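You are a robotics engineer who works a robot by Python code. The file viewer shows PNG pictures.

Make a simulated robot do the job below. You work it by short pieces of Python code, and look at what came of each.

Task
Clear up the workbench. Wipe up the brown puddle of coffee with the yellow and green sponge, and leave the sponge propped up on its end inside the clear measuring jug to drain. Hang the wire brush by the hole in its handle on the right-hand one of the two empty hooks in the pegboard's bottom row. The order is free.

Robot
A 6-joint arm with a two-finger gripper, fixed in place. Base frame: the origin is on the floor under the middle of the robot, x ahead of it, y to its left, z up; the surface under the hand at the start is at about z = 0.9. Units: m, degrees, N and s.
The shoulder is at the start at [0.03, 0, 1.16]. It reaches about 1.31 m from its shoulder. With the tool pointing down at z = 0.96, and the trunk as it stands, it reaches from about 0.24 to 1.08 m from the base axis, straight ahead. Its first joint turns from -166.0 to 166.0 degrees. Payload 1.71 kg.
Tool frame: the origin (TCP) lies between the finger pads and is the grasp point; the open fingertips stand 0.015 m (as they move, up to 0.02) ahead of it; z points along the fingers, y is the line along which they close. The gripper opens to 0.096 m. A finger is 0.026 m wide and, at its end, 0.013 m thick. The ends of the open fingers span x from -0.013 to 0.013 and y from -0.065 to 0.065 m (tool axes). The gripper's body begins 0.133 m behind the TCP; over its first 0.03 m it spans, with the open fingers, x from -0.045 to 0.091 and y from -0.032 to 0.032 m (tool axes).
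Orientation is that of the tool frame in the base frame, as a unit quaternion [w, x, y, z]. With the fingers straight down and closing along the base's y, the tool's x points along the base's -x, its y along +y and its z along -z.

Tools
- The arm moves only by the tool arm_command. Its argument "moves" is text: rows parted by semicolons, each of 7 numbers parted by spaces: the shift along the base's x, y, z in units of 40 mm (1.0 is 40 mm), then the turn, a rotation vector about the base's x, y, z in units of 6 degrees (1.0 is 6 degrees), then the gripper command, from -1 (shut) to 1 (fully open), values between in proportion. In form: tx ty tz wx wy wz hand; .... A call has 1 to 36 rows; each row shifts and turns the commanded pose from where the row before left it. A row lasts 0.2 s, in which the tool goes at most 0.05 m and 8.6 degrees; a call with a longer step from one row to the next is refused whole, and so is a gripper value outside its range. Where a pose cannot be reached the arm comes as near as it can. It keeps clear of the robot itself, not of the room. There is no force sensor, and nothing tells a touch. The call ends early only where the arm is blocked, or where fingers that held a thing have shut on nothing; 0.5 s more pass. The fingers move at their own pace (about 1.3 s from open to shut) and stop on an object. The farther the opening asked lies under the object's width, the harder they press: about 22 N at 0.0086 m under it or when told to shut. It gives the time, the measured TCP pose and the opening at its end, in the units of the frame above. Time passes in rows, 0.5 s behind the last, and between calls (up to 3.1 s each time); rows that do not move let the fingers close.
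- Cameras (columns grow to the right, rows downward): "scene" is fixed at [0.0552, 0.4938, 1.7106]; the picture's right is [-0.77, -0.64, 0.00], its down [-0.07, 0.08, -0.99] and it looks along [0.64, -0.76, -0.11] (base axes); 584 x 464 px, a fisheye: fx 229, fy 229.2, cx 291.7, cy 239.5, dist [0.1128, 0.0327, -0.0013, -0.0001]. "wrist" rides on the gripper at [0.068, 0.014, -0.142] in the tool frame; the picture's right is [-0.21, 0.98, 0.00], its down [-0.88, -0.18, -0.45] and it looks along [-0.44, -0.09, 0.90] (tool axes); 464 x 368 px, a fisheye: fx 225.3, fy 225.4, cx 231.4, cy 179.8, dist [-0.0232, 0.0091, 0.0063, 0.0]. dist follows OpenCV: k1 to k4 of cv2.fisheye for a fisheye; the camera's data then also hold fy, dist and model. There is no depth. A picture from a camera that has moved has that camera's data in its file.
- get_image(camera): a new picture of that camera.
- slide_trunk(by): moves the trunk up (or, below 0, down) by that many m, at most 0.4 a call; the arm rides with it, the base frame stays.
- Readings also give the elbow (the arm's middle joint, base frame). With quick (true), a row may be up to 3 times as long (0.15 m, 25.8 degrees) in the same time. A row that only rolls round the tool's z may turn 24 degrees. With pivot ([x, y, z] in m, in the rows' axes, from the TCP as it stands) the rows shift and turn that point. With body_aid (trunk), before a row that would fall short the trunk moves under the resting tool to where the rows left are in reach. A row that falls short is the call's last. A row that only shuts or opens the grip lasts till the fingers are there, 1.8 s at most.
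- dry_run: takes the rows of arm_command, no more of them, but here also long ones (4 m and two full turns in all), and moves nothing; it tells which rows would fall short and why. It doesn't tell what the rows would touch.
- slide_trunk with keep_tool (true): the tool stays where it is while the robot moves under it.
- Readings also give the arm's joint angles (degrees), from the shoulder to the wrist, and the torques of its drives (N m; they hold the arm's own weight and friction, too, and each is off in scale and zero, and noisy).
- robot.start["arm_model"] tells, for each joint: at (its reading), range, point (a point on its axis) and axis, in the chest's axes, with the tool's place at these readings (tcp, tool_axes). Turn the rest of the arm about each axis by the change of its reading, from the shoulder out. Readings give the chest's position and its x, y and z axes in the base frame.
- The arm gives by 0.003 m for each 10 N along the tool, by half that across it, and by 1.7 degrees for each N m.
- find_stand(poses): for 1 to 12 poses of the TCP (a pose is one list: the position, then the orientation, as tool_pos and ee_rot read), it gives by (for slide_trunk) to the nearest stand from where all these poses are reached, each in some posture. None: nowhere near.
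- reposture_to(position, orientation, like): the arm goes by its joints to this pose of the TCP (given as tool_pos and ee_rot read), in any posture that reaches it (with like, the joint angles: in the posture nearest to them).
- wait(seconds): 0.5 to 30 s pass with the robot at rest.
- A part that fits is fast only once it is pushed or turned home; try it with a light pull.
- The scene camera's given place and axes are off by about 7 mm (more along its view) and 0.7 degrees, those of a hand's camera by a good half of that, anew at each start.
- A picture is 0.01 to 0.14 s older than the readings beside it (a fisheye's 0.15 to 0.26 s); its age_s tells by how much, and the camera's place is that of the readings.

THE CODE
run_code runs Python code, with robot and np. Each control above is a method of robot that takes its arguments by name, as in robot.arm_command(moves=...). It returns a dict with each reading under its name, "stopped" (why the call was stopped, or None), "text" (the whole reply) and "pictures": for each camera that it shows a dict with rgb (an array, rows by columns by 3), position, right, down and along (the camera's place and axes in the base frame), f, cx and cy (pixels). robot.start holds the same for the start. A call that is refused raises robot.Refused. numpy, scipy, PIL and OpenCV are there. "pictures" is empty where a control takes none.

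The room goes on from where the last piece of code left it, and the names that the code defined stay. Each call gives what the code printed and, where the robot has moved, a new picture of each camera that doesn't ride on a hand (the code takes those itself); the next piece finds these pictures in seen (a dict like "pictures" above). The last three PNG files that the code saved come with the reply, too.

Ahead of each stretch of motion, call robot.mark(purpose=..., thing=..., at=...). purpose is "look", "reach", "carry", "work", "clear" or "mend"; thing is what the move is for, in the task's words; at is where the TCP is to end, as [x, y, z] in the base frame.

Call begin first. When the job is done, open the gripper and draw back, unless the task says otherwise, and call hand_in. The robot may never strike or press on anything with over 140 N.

Request:
begin()

```text
The code runs in /workdir/runs/start0.
clock: 0.0
tool_pos: [0.5425, -0.0134, 1.6135]
ee_rot: [-0.001, 0.001, 1.0, 0.0]
finger_gap: 0.0959
joint angles: [1.5, -2.9, 0.0, 62.2, 0.0, 89.2, -1.4]
joint torques: [-0.11, -14.23, -0.73, -15.41, 0.11, -0.2, 0.28]
elbow: [0.0063, -0.0008, 1.6563]
trunk travel left (down, up): [-0.327, 0.063]
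chest position: [0.0182, -0.0005, 1.1589]
chest axes: [[0.9999, 0.0, -0.0156], [0.0, 1.0, 0.0], [0.0156, 0.0, 0.9999]]
at 0 s; pictures: scene
```

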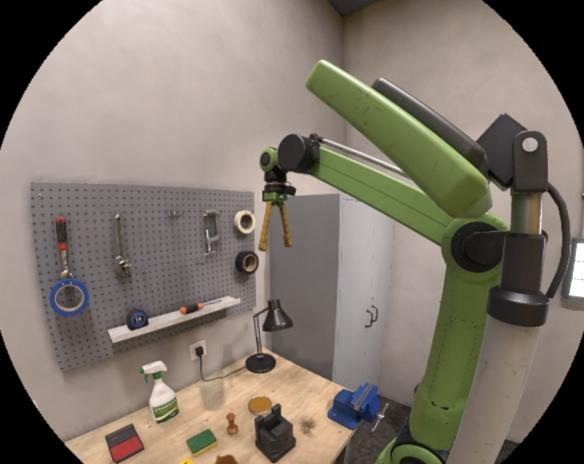

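```python
import cv2, json
from PIL import Image
print({k:v for k,v in robot.start.items() if k not in('pictures',)})
def save(p,name,scale=1,crop=None):
    im=p['rgb'] if isinstance(p,dict) else p
    im=np.asarray(im)
    if crop: im=im[crop[1]:crop[3],crop[0]:crop[2]]
    if scale!=1: im=cv2.resize(im,None,fx=scale,fy=scale,interpolation=cv2.INTER_CUBIC)
    Image.fromarray(im).save(name)
S0=robot.get_image(camera='scene'); W0=robot.get_image(camera='wrist')
print(S0['text']);print(W0['text'])
s0=S0['pictures']['scene']; w0=W0['pictures']['wrist']
print({k:v for k,v in s0.items() if k!='rgb'});print({k:v for k,v in w0.items() if k!='rgb'})
save(s0,'s0.png',3,(0,160,400,464)); save(w0,'w0.png',2.5)
```

```text
{'stopped': None, 'text': 'clock: 0.0\ntool_pos: [0.5425, -0.0134, 1.6135]\nee_rot: [-0.001, 0.001, 1.0, 0.0]\nfinger_gap: 0.0959\njoint angles: [1.5, -2.9, 0.0, 62.2, 0.0, 89.2, -1.4]\njoint torques: [-0.11, -14.23, -0.73, -15.41, 0.11, -0.2, 0.28]\nelbow: [0.0063, -0.0008, 1.6563]\ntrunk travel left (down, up): [-0.327, 0.063]\nchest position: [0.0182, -0.0005, 1.1589]\nchest axes: [[0.9999, 0.0, -0.0156], [0.0, 1.0, 0.0], [0.0156, 0.0, 0.9999]]', 'clock': 0.0, 'tool_pos': [0.5425, -0.0134, 1.6135], 'ee_rot': [-0.001, 0.001, 1.0, 0.0], 'finger_gap': 0.0959, 'joint angles': [1.5, -2.9, 0.0, 62.2, 0.0, 89.2, -1.4], 'joint torques': [-0.11, -14.23, -0.73, -15.41, 0.11, -0.2, 0.28], 'elbow': [0.0063, -0.0008, 1.6563], 'trunk travel left (down, up)': [-0.327, 0.063], 'chest position': [0.0182, -0.0005, 1.1589], 'chest axes': [[0.9999, 0.0, -0.0156], [0.0, 1.0, 0.0], [0.0156, 0.0, 0.9999]], 'arm_model': {'at': [1.45, -2.91, 0.0, 62.22, 0.02, 89.17, -1.45], 'range': [[-164.0, 164.0], [-52.0, 84.0], [0.0, 0.0], [28.0, 167.0], [-164.0, 164.0], [-115.0, 115.0], [-172.0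, 172.0]], 'point': [[0.0147, 0.0, -0.1774], [0.0119, 0.0, 0.0006], [0.0019, 0.0002, 0.15], [-0.0213, 0.0006, 0.4987], [0.3829, -0.0097, 0.7198], [0.4828, -0.0123, 0.7214], [0.4848, -0.0123, 0.6564]], 'axis': [[0.0156, 0.0, -0.9999], [0.0, 0.0, 0.0], [0.0, 0.0, 0.0], [0.0, 0.0, 0.0], [0.9996, -0.0253, 0.0156], [0.0253, 0.9997, 0.0007], [0.0301, -0.0001, -0.9996]], 'slides': [False, False, False, False, False, False, False], 'tcp': [0.4904, -0.0123, 0.4695], 'tool_axes': [[-0.9996, 0.0001, -0.0301], [0.0001, 1.0, -0.0001], [0.0301, -0.0001, -0.9996]]}}
taken
taken
{'position': array([0.0552, 0.4938, 1.7106]), 'right': array([-0.7684, -0.6399,  0.    ]), 'down': array([-0.0675,  0.0811, -0.9944]), 'along': array([ 0.6363, -0.7642, -0.1055]), 'f': 229.0, 'cx': 291.7, 'cy': 239.5, 'fy': 229.2, 'dist': array([ 1.128e-01,  3.270e-02, -1.300e-03, -1.000e-04]), 'model': 'fisheye', 'age_s': 0.201}
{'position': array([0.4745, 0.0022, 1.7549]), 'right': array([ 2.056e-01,  9.786e-01, -6.000e-04]), 'down': array([ 0.8775, -0.184 ,  0.4429]), 'along': array([ 0.4333, -0.0916, -0.8965]), 'f': 225.3, 'cx': 231.4, 'cy': 179.8, 'fy': 225.4, 'dist': array([-0.0232,  0.0091,  0.0063,  0.    ]), 'model': 'fisheye', 'age_s': 0.18}
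at 0 s; pictures: s0.png, w0.png
```

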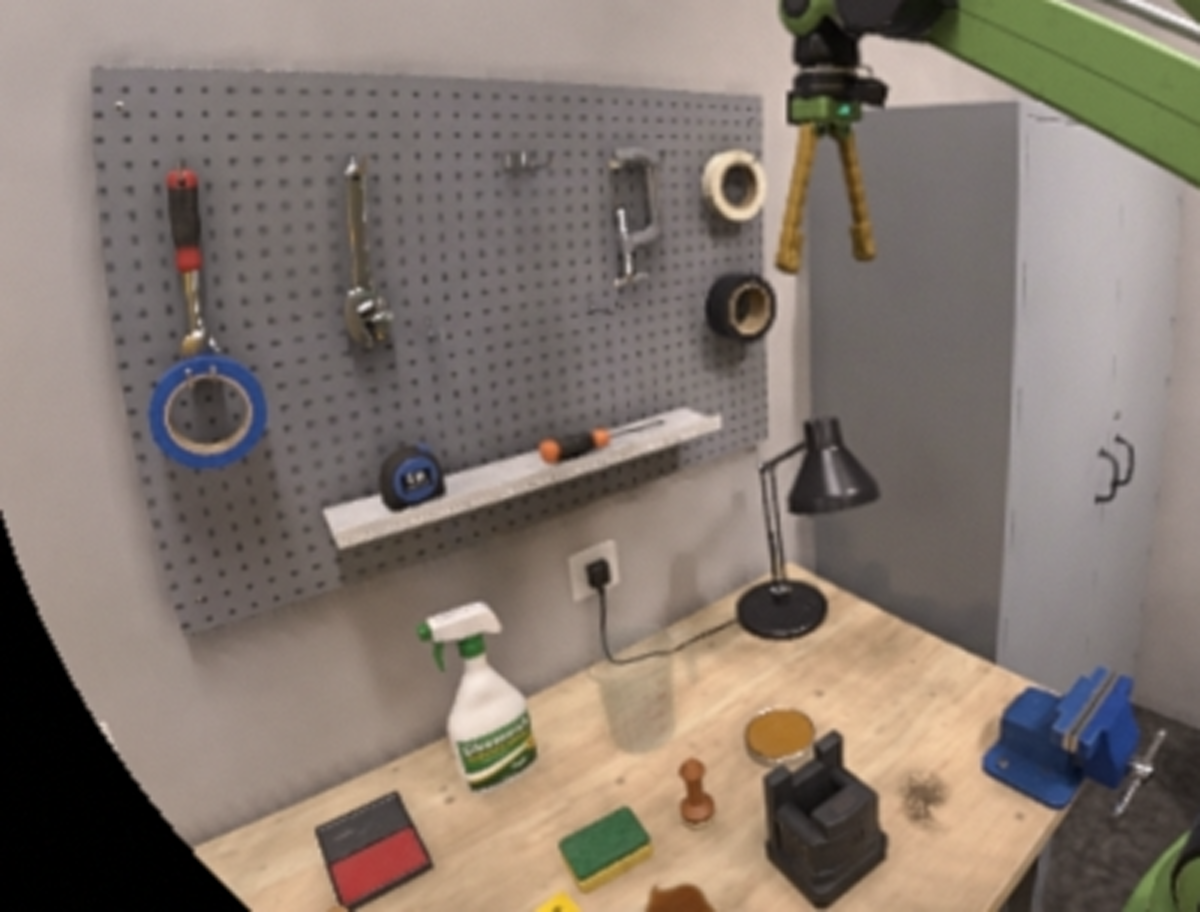

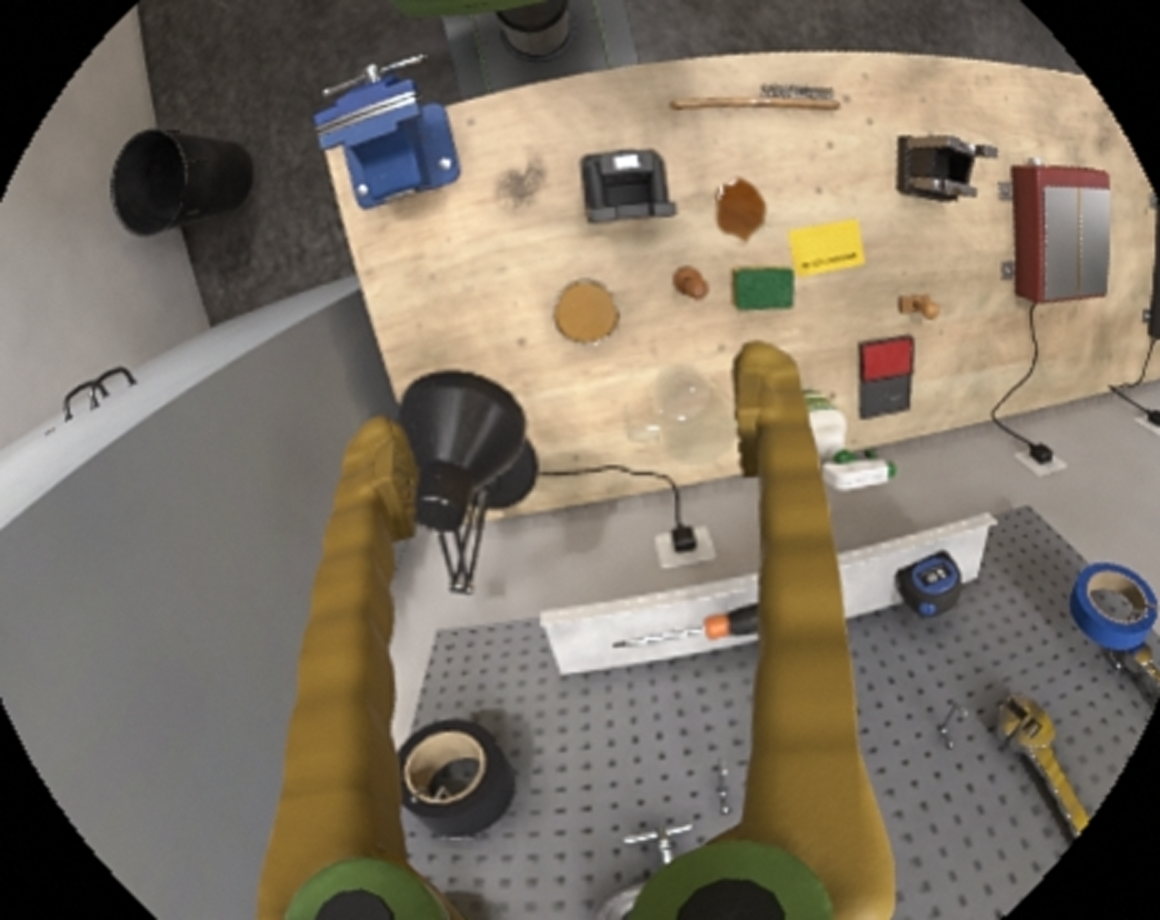

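```python
from scipy.spatial.transform import Rotation as Rot
def KD(p):
    return np.array([[p['f'],0,p['cx']],[0,p['fy'],p['cy']],[0,0,1.]]), np.array(p['dist'],float)
def Rc(p): return np.array([p['right'],p['down'],p['along']],float)
def proj(p,P):
    P=np.asarray(P,float); sh=P.shape[:-1]
    c=(P.reshape(-1,3)-p['position'])@Rc(p).T
    r=np.hypot(c[:,0],c[:,1]); th=np.arctan2(r,c[:,2]); k=p['dist']
    td=th*(1+k[0]*th**2+k[1]*th**4+k[2]*th**6+k[3]*th**8)
    s=td/np.maximum(r,1e-9)
    return np.stack([p['f']*c[:,0]*s+p['cx'],p['fy']*c[:,1]*s+p['cy']],-1).reshape(*sh,2)
def ray(p,uv):
    x=(uv[0]-p['cx'])/p['f']; y=(uv[1]-p['cy'])/p['fy']; td=np.hypot(x,y); k=p['dist']; th=td
    for i in range(30):
        f=th*(1+k[0]*th**2+k[1]*th**4+k[2]*th**6+k[3]*th**8)-td
        th-=f/(1+3*k[0]*th**2+5*k[1]*th**4+7*k[2]*th**6+9*k[3]*th**8)
    d=np.array([np.sin(th)*x/max(td,1e-9),np.sin(th)*y/max(td,1e-9),np.cos(th)])
    d=d@Rc(p); return d/np.linalg.norm(d)
def hit(p,uv,z=0.9,ax=2):
    d=ray(p,uv); o=np.asarray(p['position']); return o+d*(z-o[ax])/d[ax]
def tri(obs):
    A=np.zeros((3,3));b=np.zeros(3)
    for p,uv in obs:
        d=ray(p,uv);M=np.eye(3)-np.outer(d,d);A+=M;b+=M@p['position']
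    X=np.linalg.solve(A,b)
    return X,[np.round(proj(p,X)-uv,1).tolist() for p,uv in obs]
def ortho(p,o,u,v,ur,vr,res=0.001,name=None,grid=0.05,fmt='%.2f'):
    # picture: columns along u from ur[0] to ur[1], rows along v
    us=np.arange(ur[0],ur[1],res*np.sign(ur[1]-ur[0])); vs=np.arange(vr[0],vr[1],res*np.sign(vr[1]-vr[0]))
    U,V=np.meshgrid(us,vs)
    P=np.asarray(o,float)+U[...,None]*np.asarray(u,float)+V[...,None]*np.asarray(v,float)
    m=proj(p,P).astype(np.float32)
    im=cv2.remap(np.ascontiguousarray(p['rgb']),m[...,0],m[...,1],cv2.INTER_CUBIC)
    if grid:
        ov=im.copy()
        for g in np.arange(np.ceil(min(ur)/grid),np.floor(max(ur)/grid)+1)*grid:
            c=int(round(abs(g-ur[0])/res)); cv2.line(ov,(c,0),(c,im.shape[0]),(0,255,255),1)
        for g in np.arange(np.ceil(min(vr)/grid),np.floor(max(vr)/grid)+1)*grid:
            c=int(round(abs(g-vr[0])/res)); cv2.line(ov,(0,c),(im.shape[1],c),(0,255,255),1)
        im=cv2.addWeighted(im,0.75,ov,0.25,0)
        for g in np.arange(np.ceil(min(ur)/grid),np.floor(max(ur)/grid)+1)*grid:
            c=int(round(abs(g-ur[0])/res)); cv2.putText(im,fmt%g,(c+2,12),0,0.4,(255,0,0),1)
        for g in np.arange(np.ceil(min(vr)/grid),np.floor(max(vr)/grid)+1)*grid:
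            c=int(round(abs(g-vr[0])/res)); cv2.putText(im,fmt%g,(2,c-2),0,0.4,(255,0,0),1)
    if name: Image.fromarray(im).save(name)
    return im
def top(p,z,xr,yr,res=0.001,name=None,grid=0.05):
    return ortho(p,[0,0,z],[0,1,0],[1,0,0],(yr[1],yr[0]),(xr[1],xr[0]),res,name,grid)
top(w0,0.9,(0.2,1.1),(-0.6,0.6),0.001,'a.png'); top(s0,0.9,(0.2,1.1),(-0.6,0.6),0.001,'b.png')
save(w0,'c.png',6,(220,20,380,200))
```

```text
at 0 s; pictures: a.png, b.png, c.png
```

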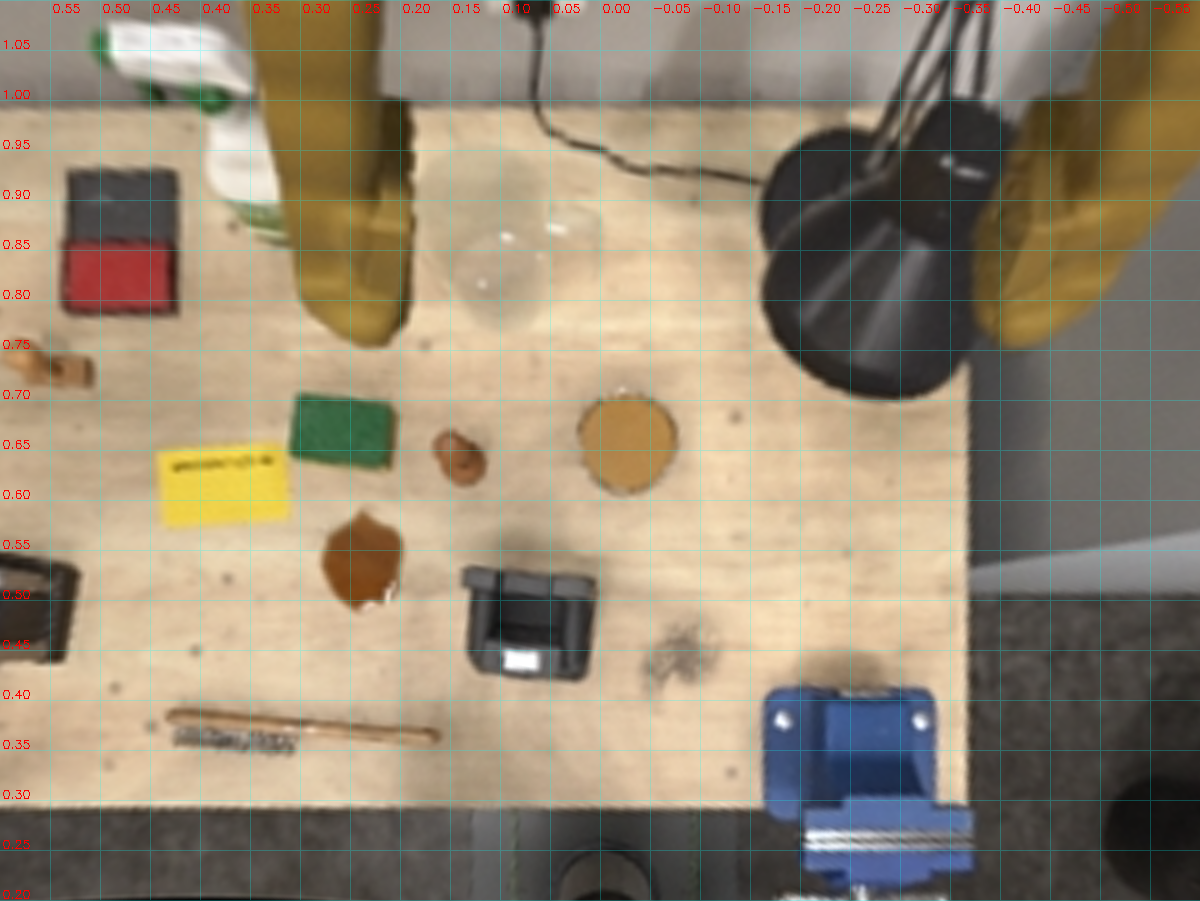

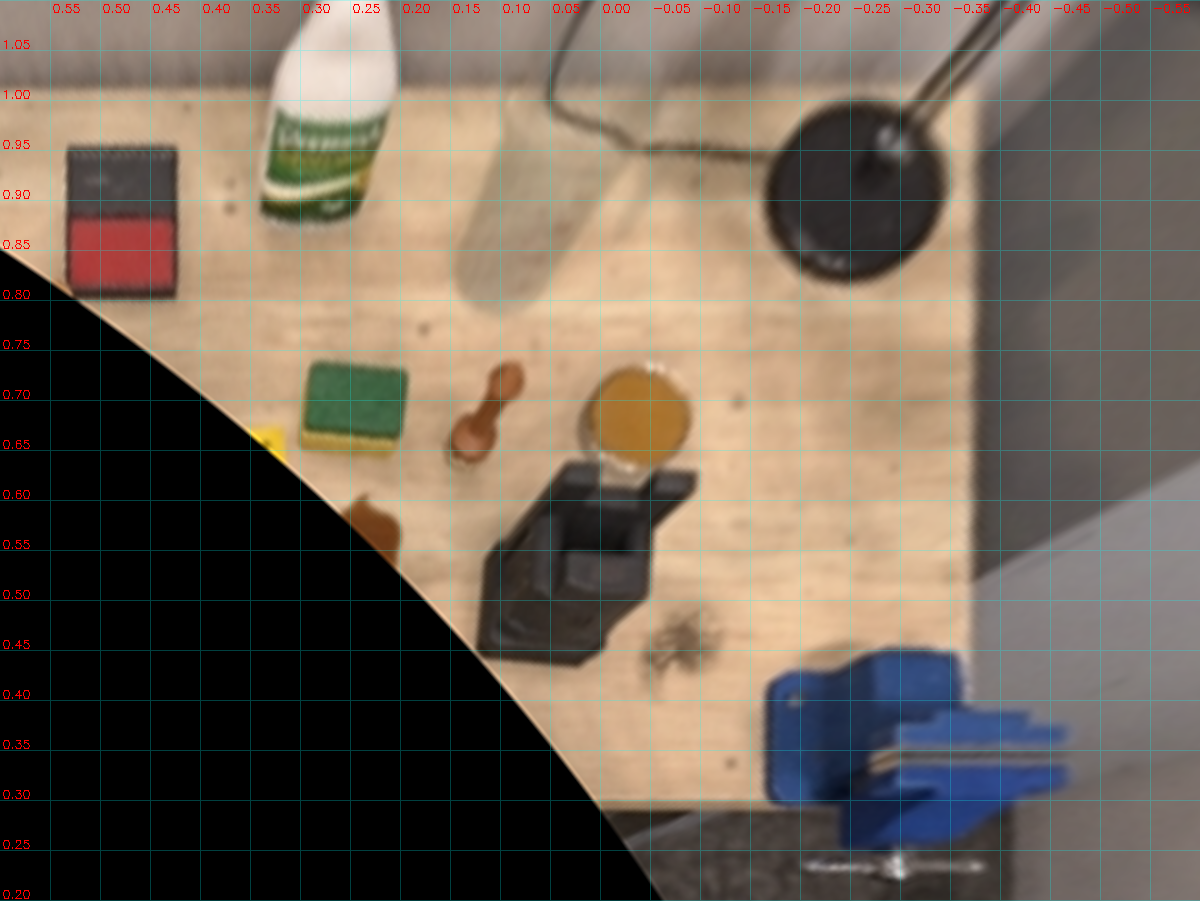

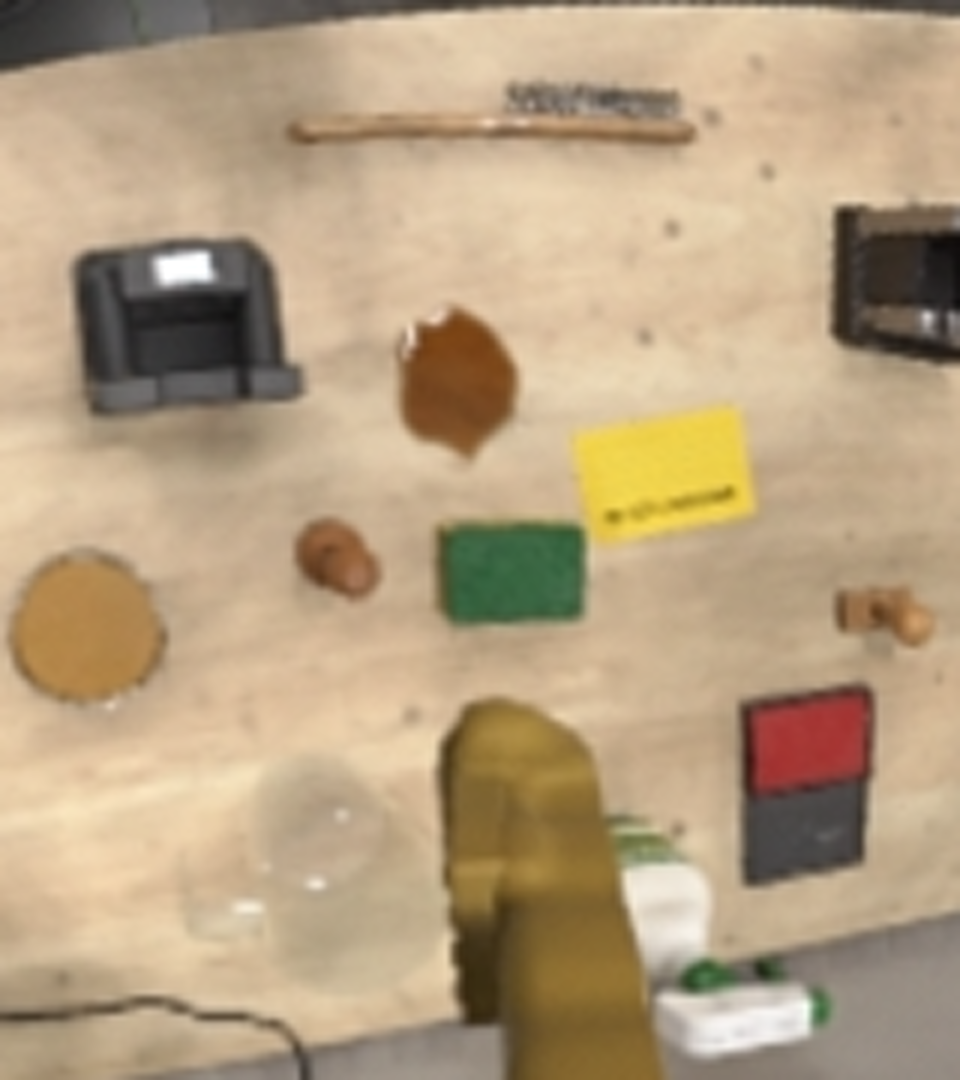

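```python
def front(p,x,yr,zr,res=0.001,name=None,grid=0.05):
    return ortho(p,[x,0,0],[0,1,0],[0,0,1],(yr[1],yr[0]),(zr[1],zr[0]),res,name,grid)
def avg(cam,n=8):
    ps=[robot.get_image(camera=cam)['pictures'][cam] for i in range(n)]
    p=dict(ps[-1]); p['rgb']=np.clip(np.mean([np.asarray(q['rgb'],float) for q in ps],0)+0.5,0,255).astype(np.uint8); return p
s0=avg('scene'); w0=avg('wrist')
front(w0,0.98,(-0.4,0.7),(1.0,1.9),0.001,'a.png'); front(s0,0.98,(-0.4,0.7),(1.0,1.9),0.001,'b.png')
save(w0,'c.png',6,(240,240,420,368))
```

```text
at 0 s; pictures: a.png, b.png, c.png
```

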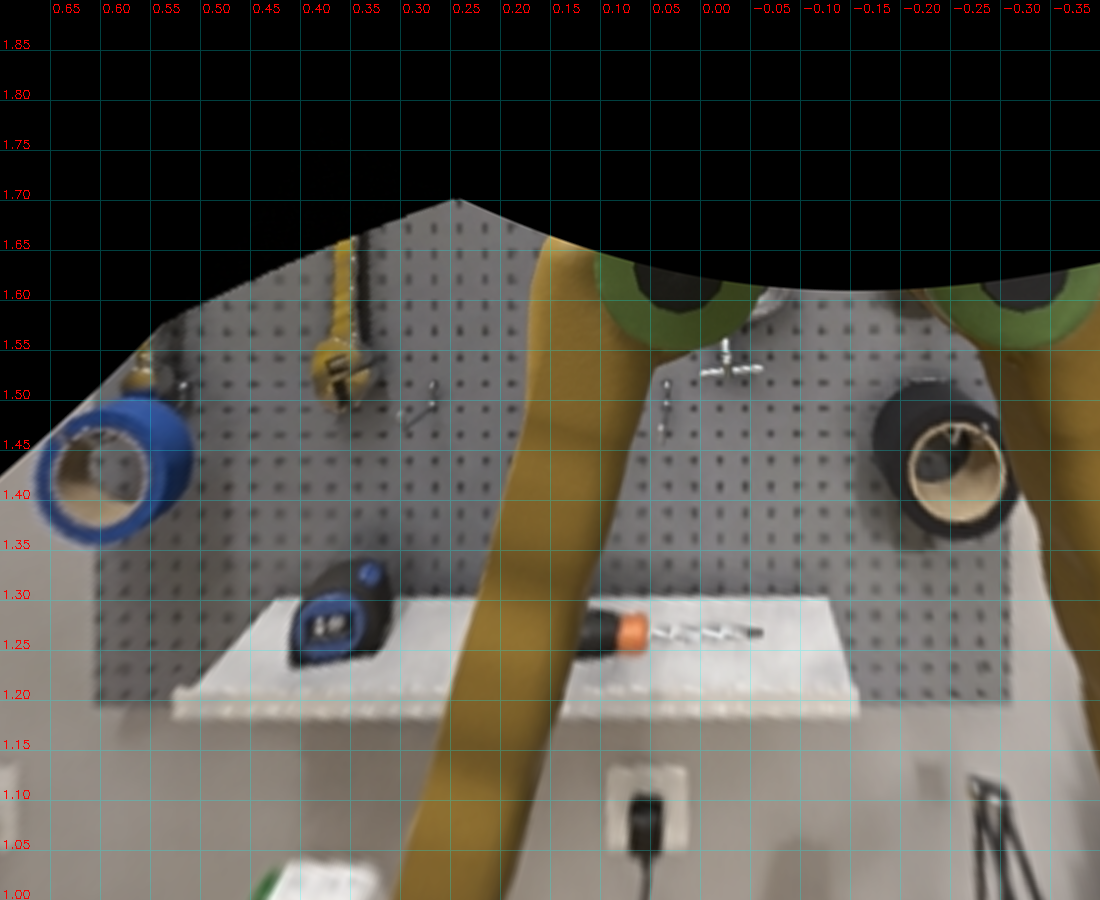

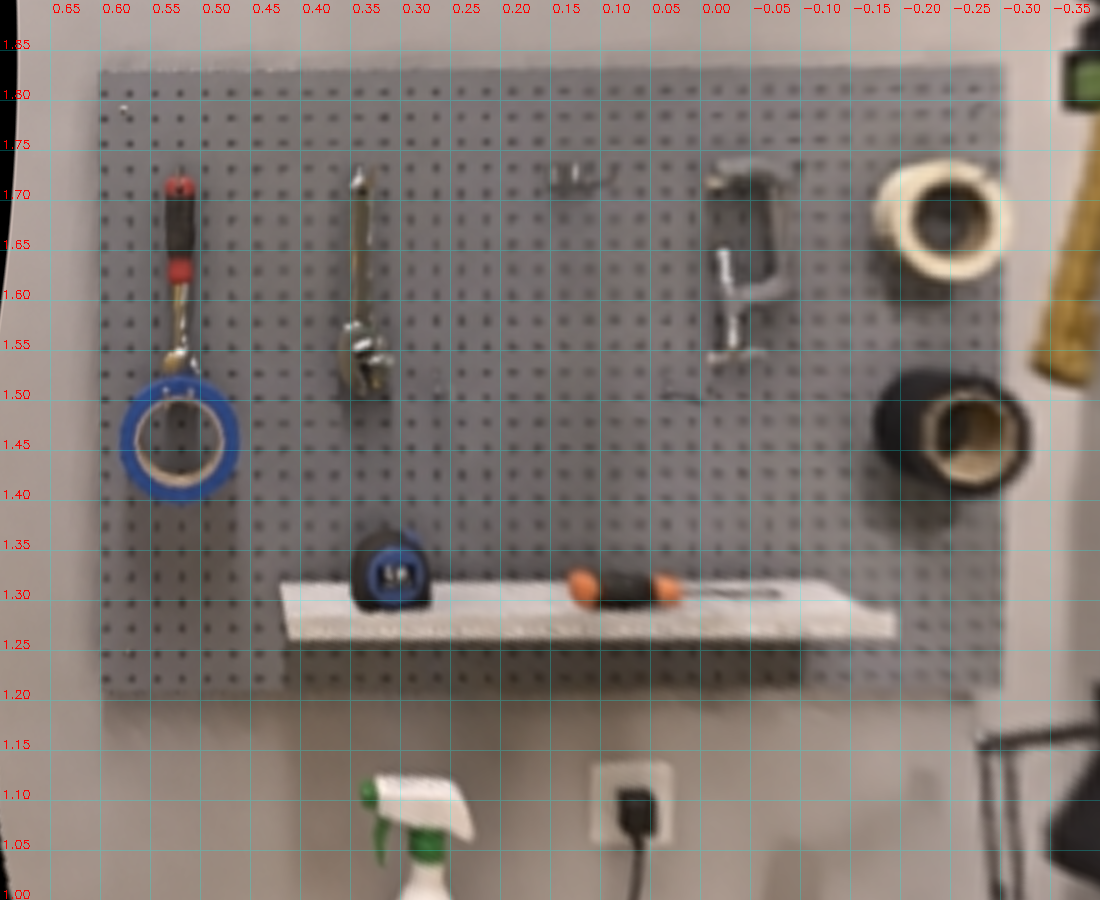

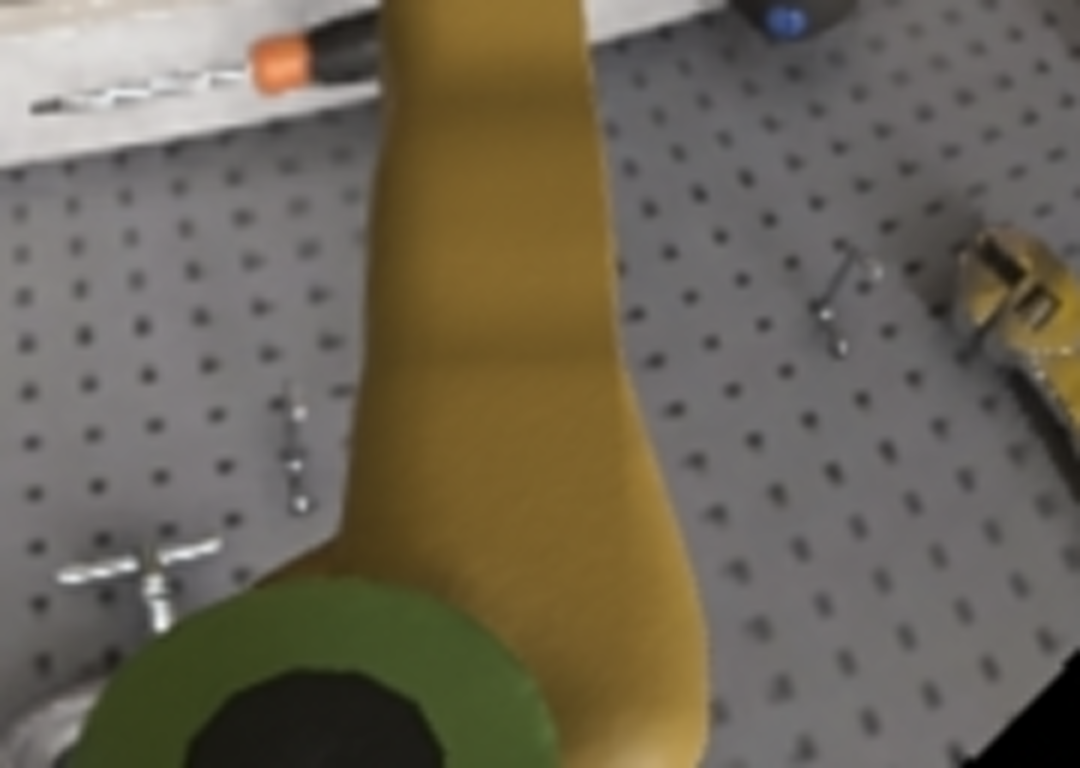

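```python
def zoom(p,crop,scale,name=None,gain=1.0,step=10,pts=None):
    im=np.asarray(p['rgb'])[crop[1]:crop[3],crop[0]:crop[2]].astype(np.float32)
    m=np.median(im.reshape(-1,3),0)
    if gain!=1: im=(im-m)*gain+(m*0.3+0.7*140)
    im=np.clip(cv2.resize(im,None,fx=scale,fy=scale,interpolation=cv2.INTER_CUBIC),0,255).astype(np.uint8)
    for u in range((crop[0]//step+1)*step,crop[2],step):
        c=int((u-crop[0]+0.5)*scale); cv2.line(im,(c,0),(c,8),(255,0,0),1); cv2.putText(im,str(u),(c-10,20),0,0.4,(255,0,0),1)
    for v in range((crop[1]//step+1)*step,crop[3],step):
        c=int((v-crop[1]+0.5)*scale); cv2.line(im,(0,c),(8,c),(255,0,0),1); cv2.putText(im,str(v),(10,c+4),0,0.4,(255,0,0),1)
    if pts is not None:
        for q in proj(p,np.asarray(pts).reshape(-1,3)):
            cv2.circle(im,(int((q[0]-crop[0]+0.5)*scale),int((q[1]-crop[1]+0.5)*scale)),1,(255,0,255),-1)
    if name: Image.fromarray(im).save(name)
    return im
zoom(s0,(170,360,260,464),9,'a.png',3); zoom(w0,(240,135,310,195),14,'b.png',4); zoom(w0,(260,25,345,55),14,'c.png',1)
```

```text
at 0 s; pictures: a.png, b.png, c.png
```

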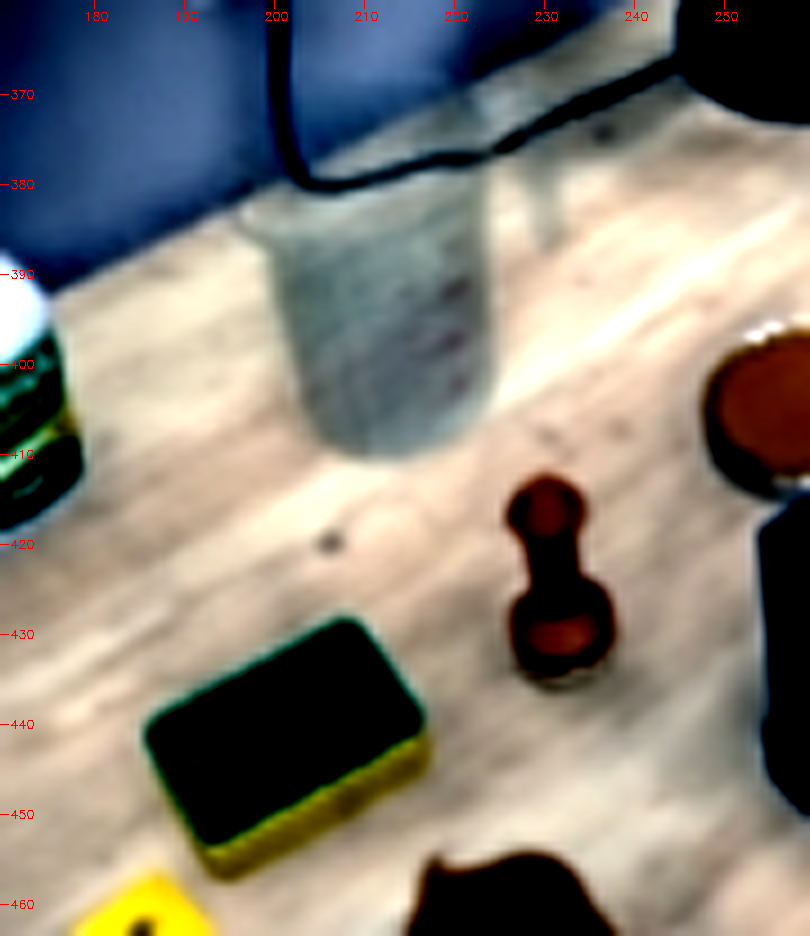

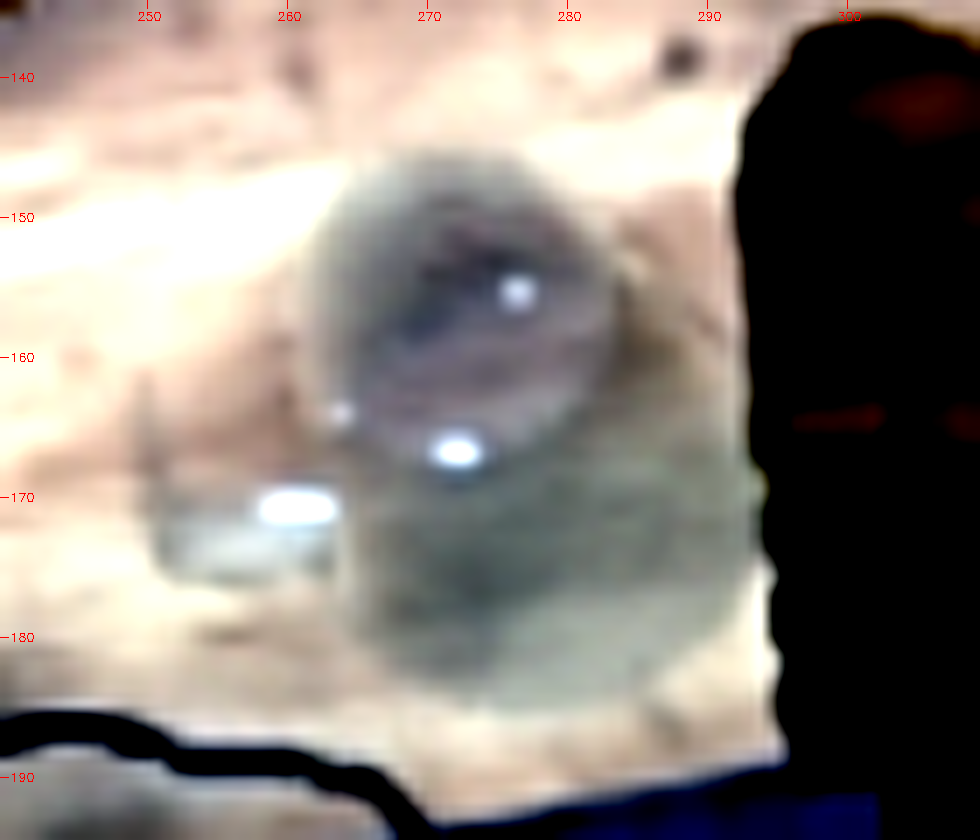

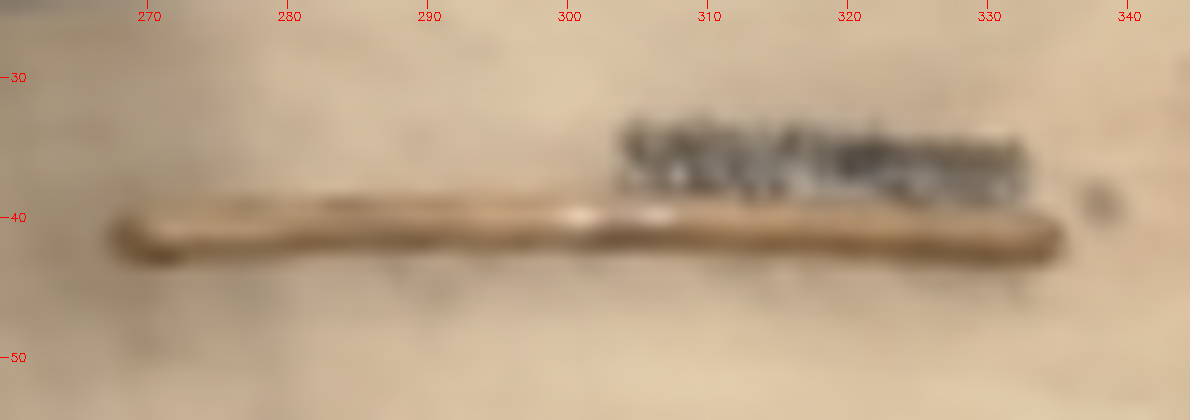

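```python
np.set_printoptions(precision=4,suppress=True)
print('jug base',hit(w0,(272.3,156.3),0.9))
for z in (1.0,1.02,1.04,1.06): print(z,hit(w0,(278.5,171),z))
def circ(c,r,n=60):
    a=np.linspace(0,2*np.pi,n,endpoint=False); return np.array(c)+r*np.stack([np.cos(a),np.sin(a),0*a],1)
b=hit(w0,(272.3,156.3),0.9)
pts=np.vstack([circ(b,0.046),circ(b+[0,0,0.135],0.053)])
zoom(w0,(240,135,310,195),14,'b.png',4,pts=pts)
print(hit(w0,(288,138.7)),hit(s0,(206.3,419.8)))
d=hit(s0,(206.3,419.8))-hit(w0,(288,138.7))
zoom(s0,(170,360,260,464),9,'a.png',3,pts=pts+d)
zoom(w0,(280,65,350,130),14,'c.png',1)
for uv in [(185.2,440),(208.3,427.5),(217,440),(192.7,454)]: print(hit(s0,uv,0.93)-d)
for uv in [(217.3,445),(194.3,458)]: print(hit(s0,uv,0.9)-d)
```

```text
jug base [0.8172 0.1004 0.9   ]
1.0 [0.8396 0.1043 1.    ]
1.02 [0.8299 0.1016 1.02  ]
1.04 [0.8203 0.0989 1.04  ]
1.06 [0.8106 0.0962 1.06  ]
[0.7545 0.1747 0.9   ] [0.7712 0.1762 0.9   ]
[0.6981 0.2947 0.93  ]
[0.6903 0.2012 0.93  ]
[0.6207 0.2092 0.93  ]
[0.6293 0.3033 0.93  ]
[0.6241 0.2101 0.9   ]
[0.6342 0.3    0.9   ]
at 0 s; pictures: b.png, a.png, c.png
```

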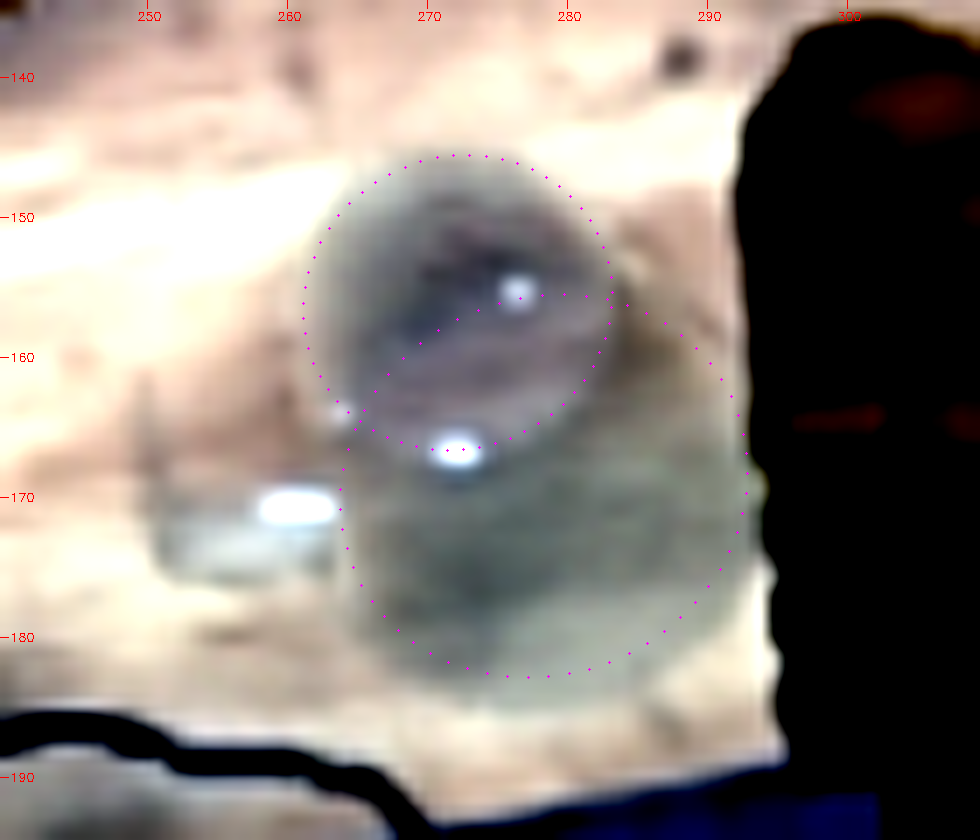

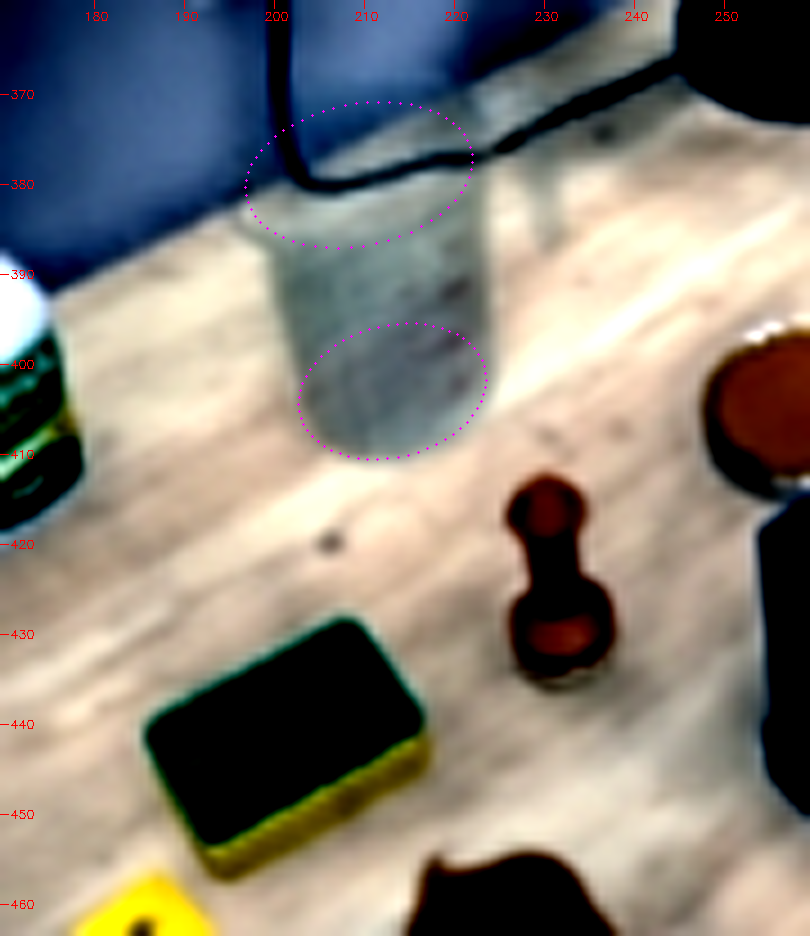

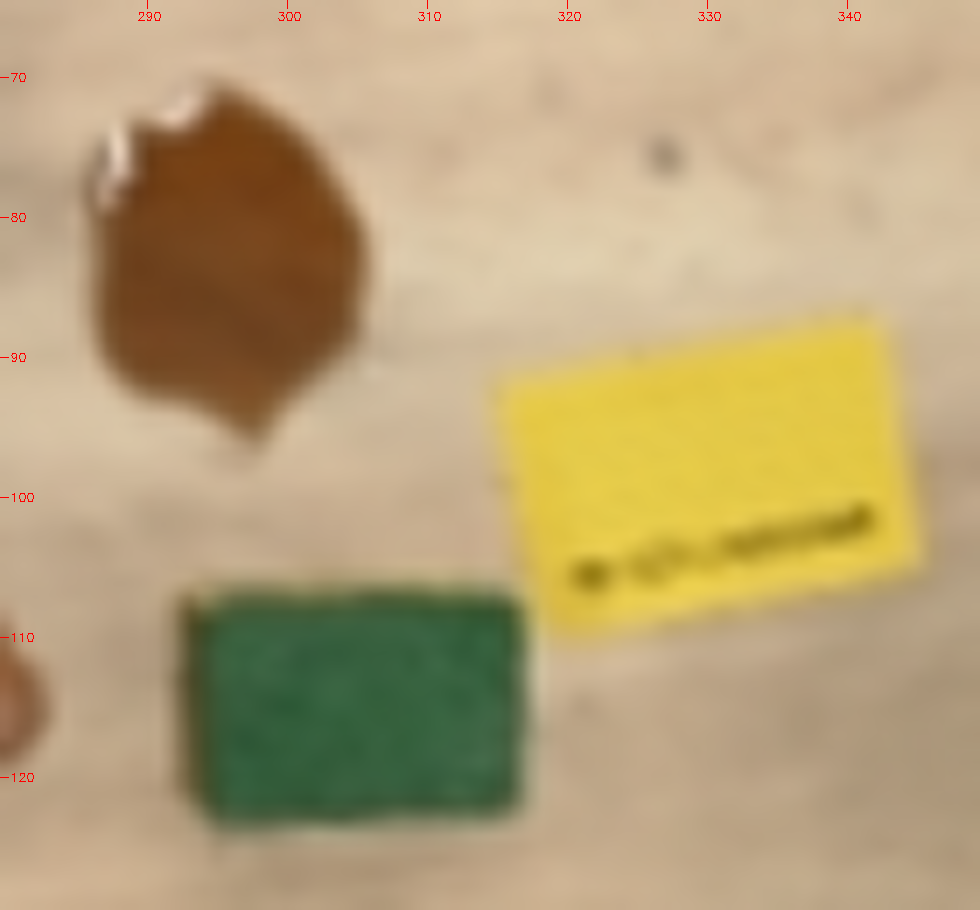

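```python
from scipy.spatial.transform import Slerp, RotationSpline
from scipy.interpolate import PchipInterpolator, CubicSpline
def q2R(q): return Rot.from_quat([q[1],q[2],q[3],q[0]])
def R2q(R):
    q=R.as_quat(); return [float(q[3]),float(q[0]),float(q[1]),float(q[2])]
def unit(v): v=np.asarray(v,float); return v/np.linalg.norm(v)
def Rzy(z,y):
    z=unit(z); y=np.asarray(y,float); y=unit(y-z*(y@z)); return Rot.from_matrix(np.stack([np.cross(y,z),y,z],1))
def rv(ax,deg): return Rot.from_rotvec(unit(ax)*np.radians(deg))
ST={'p':np.array(robot.start['tool_pos']),'R':q2R(robot.start['ee_rot']),'g':1.0,'last':robot.start}
def gap2g(w): return float(np.clip(w/0.096*2-1,-1,1))
def plan(wps,v=0.04,w=7.0,start=None,ease=True):
    """wps: list of (p,R,g); smooth path through them -> list of (p,R,g) per row"""
    s=start or (ST['p'],ST['R'],ST['g'])
    P=[np.array(s[0],float)];Rs=[s[1]];G=[s[2]]
    for wp in wps:
        P.append(np.array(wp[0],float)); Rs.append(wp[1] if wp[1] is not None else Rs[-1]); G.append(wp[2] if len(wp)>2 and wp[2] is not None else G[-1])
    T=[0]
    for i in range(1,len(P)):
        T.append(T[-1]+max(np.linalg.norm(P[i]-P[i-1])/v,np.degrees((Rs[i]*Rs[i-1].inv()).magnitude())/w,1e-3))
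    T=np.array(T); fp=PchipInterpolator(T,np.array(P)); fr=Slerp(T,Rot.concatenate(Rs))
    tt=np.linspace(0,T[-1],2001); pp=fp(tt); rr=fr(tt)
    c=np.r_[0,np.cumsum(np.maximum(np.linalg.norm(np.diff(pp,axis=0),axis=1)/v,np.degrees((rr[1:]*rr[:-1].inv()).magnitude())/w)+1e-12)]
    n=max(1,int(np.ceil(c[-1]-1e-6)))
    wt=np.ones(n)
    if ease and n>=2: wt=np.r_[0.5,np.ones(n-1),0.5]
    u=np.cumsum(wt)/wt.sum()*c[-1]; t=np.clip(np.interp(u,c,tt),0,T[-1])
    return [(fp(x),fr(x),float(np.interp(x,T,G))) for x in t]
def rows(path,start=None):
    p,R=(start or (ST['p'],ST['R']))[:2]; out=[]
    for q,S,g in path:
        d=(q-p)/0.04; r=np.degrees((S*R.inv()).as_rotvec())/6
        out.append(' '.join('%.5f'%x for x in (*d,*r))+' %.4f'%g); p,R=q,S
    return out
def show(r):
    R=q2R(r['ee_rot'])
    print('t',r['clock'],'stopped',r['stopped'],'pos',r['tool_pos'],'gap',r['finger_gap'],'err mm',np.round((np.array(r['tool_pos'])-ST['p'])*1000,1),'deg',np.round(np.degrees((R*ST['R'].inv()).as_rotvec()),2))
    print('  joints',r['joint angles'],'tq',r['joint torques'],'trunk',r.get('trunk travel left (down, up)'))
def run(path):
    for i in range(0,len(path),36):
        part=path[i:i+36]
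        r=robot.arm_command(moves='; '.join(rows(part)))
        ST.update(p=np.array(part[-1][0]),R=part[-1][1],g=part[-1][2],last=r); show(r)
        if r['stopped']:
            print(r['text']); ST.update(p=np.array(r['tool_pos']),R=q2R(r['ee_rot'])); raise RuntimeError('stopped')
    return r
def dry(path):
    r=robot.dry_run(moves='; '.join(rows([(np.array(a[0],float),a[1],a[2] if len(a)>2 else ST['g']) for a in path]))); print(r['text']); return r
def grip(g): return run([(ST['p'],ST['R'],g)])
PICS={}
def snap(name,n=6):
    p=avg('wrist',n); p['tp']=np.array(ST['last']['tool_pos']); p['tR']=q2R(ST['last']['ee_rot']); p['gap']=ST['last']['finger_gap']; PICS[name]=p; return p
w0['tp']=ST['p'].copy(); w0['tR']=ST['R']; w0['gap']=0.0959; PICS['w0']=w0
def spongeR(yaw,phi):
    return rv([0,0,1],yaw)*Rzy([0,-np.sin(np.radians(phi)),-np.cos(np.radians(phi))],[-1,0,0])
Rg=spongeR(-5.5,40); pg=np.array([0.661,0.251,0.92])
pre=pg-Rg.apply([0,0,0.09])
dry([(pre,Rg),(pg,Rg),([0.48,0.24,0.92],Rg),([0.5,0.38,1.0],Rg),([0.5,0.41,0.95],spongeR(0,-50)),([0.5,0.41,0.98],Rzy([0,0,-1],[0,1,0])),([0.817,0.1,1.15],Rzy([0,0,-1],[0,1,0])),([0.817,0.1,0.975],Rzy([0,0,-1],[0,1,0]))])
```

```text
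would fall short: row 3, 4 (row 3: joint 5 at its end (1 is at the shoulder); short by 0.024 m and 2.0 degrees; another posture of the arm reaches the last pose; with body_aid the robot looks for a place from which the rows are in reach)
at 0 s; pictures: scene
```

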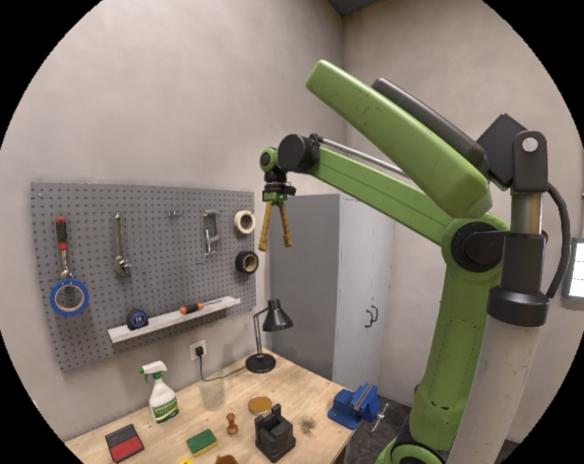

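```python
Rg=spongeR(-5.5,33); pg=np.array([0.661,0.251,0.92])
pre=pg-Rg.apply([0,0,0.09])
Rdown=Rzy([0,0,-1],[0,1,0])
r=dry([(pre,Rg),(pg,Rg),([0.47,0.25,0.92],spongeR(0,33)),([0.5,0.38,1.0],spongeR(0,0)),([0.5,0.41,0.95],spongeR(0,-57)),([0.5,0.41,0.98],Rdown),([0.817,0.1,1.15],Rdown),([0.817,0.1,0.975],Rdown)])
robot.mark(purpose='reach',thing='yellow and green sponge',at=pg.tolist())
f=0.72
mid=ST['p']+(pre-ST['p'])*f; Rm=Slerp([0,1],Rot.concatenate([ST['R'],Rg]))(0.85)
run(plan([(mid,Rm,1)],v=0.045))
w1=snap('w1'); save(w1,'a.png',2.5); top(w1,0.9,(0.25,1.0),(-0.1,0.7),0.0008,'b.png')
```

```text
would fall short: row 5, 6 (row 5: joint 3 at its end (1 is at the shoulder); short by 0.005 m and 4.0 degrees; another posture of the arm reaches the last pose; with body_aid the robot looks for a place from which the rows are in reach)
t 3.1 stopped None pos [0.6286, 0.2116, 1.1662] gap 0.0959 err mm [-2.6 -0.5 -2.3] deg [-0.06  0.39  0.18]
  joints [-28.7, 22.1, 0.0, 119.3, -22.8, 107.9, -46.1] tq [0.17, -28.59, -0.73, -14.67, -0.31, 0.13, 0.28] trunk [-0.327, 0.063]
at 3 s; pictures: scene, a.png, b.png
```

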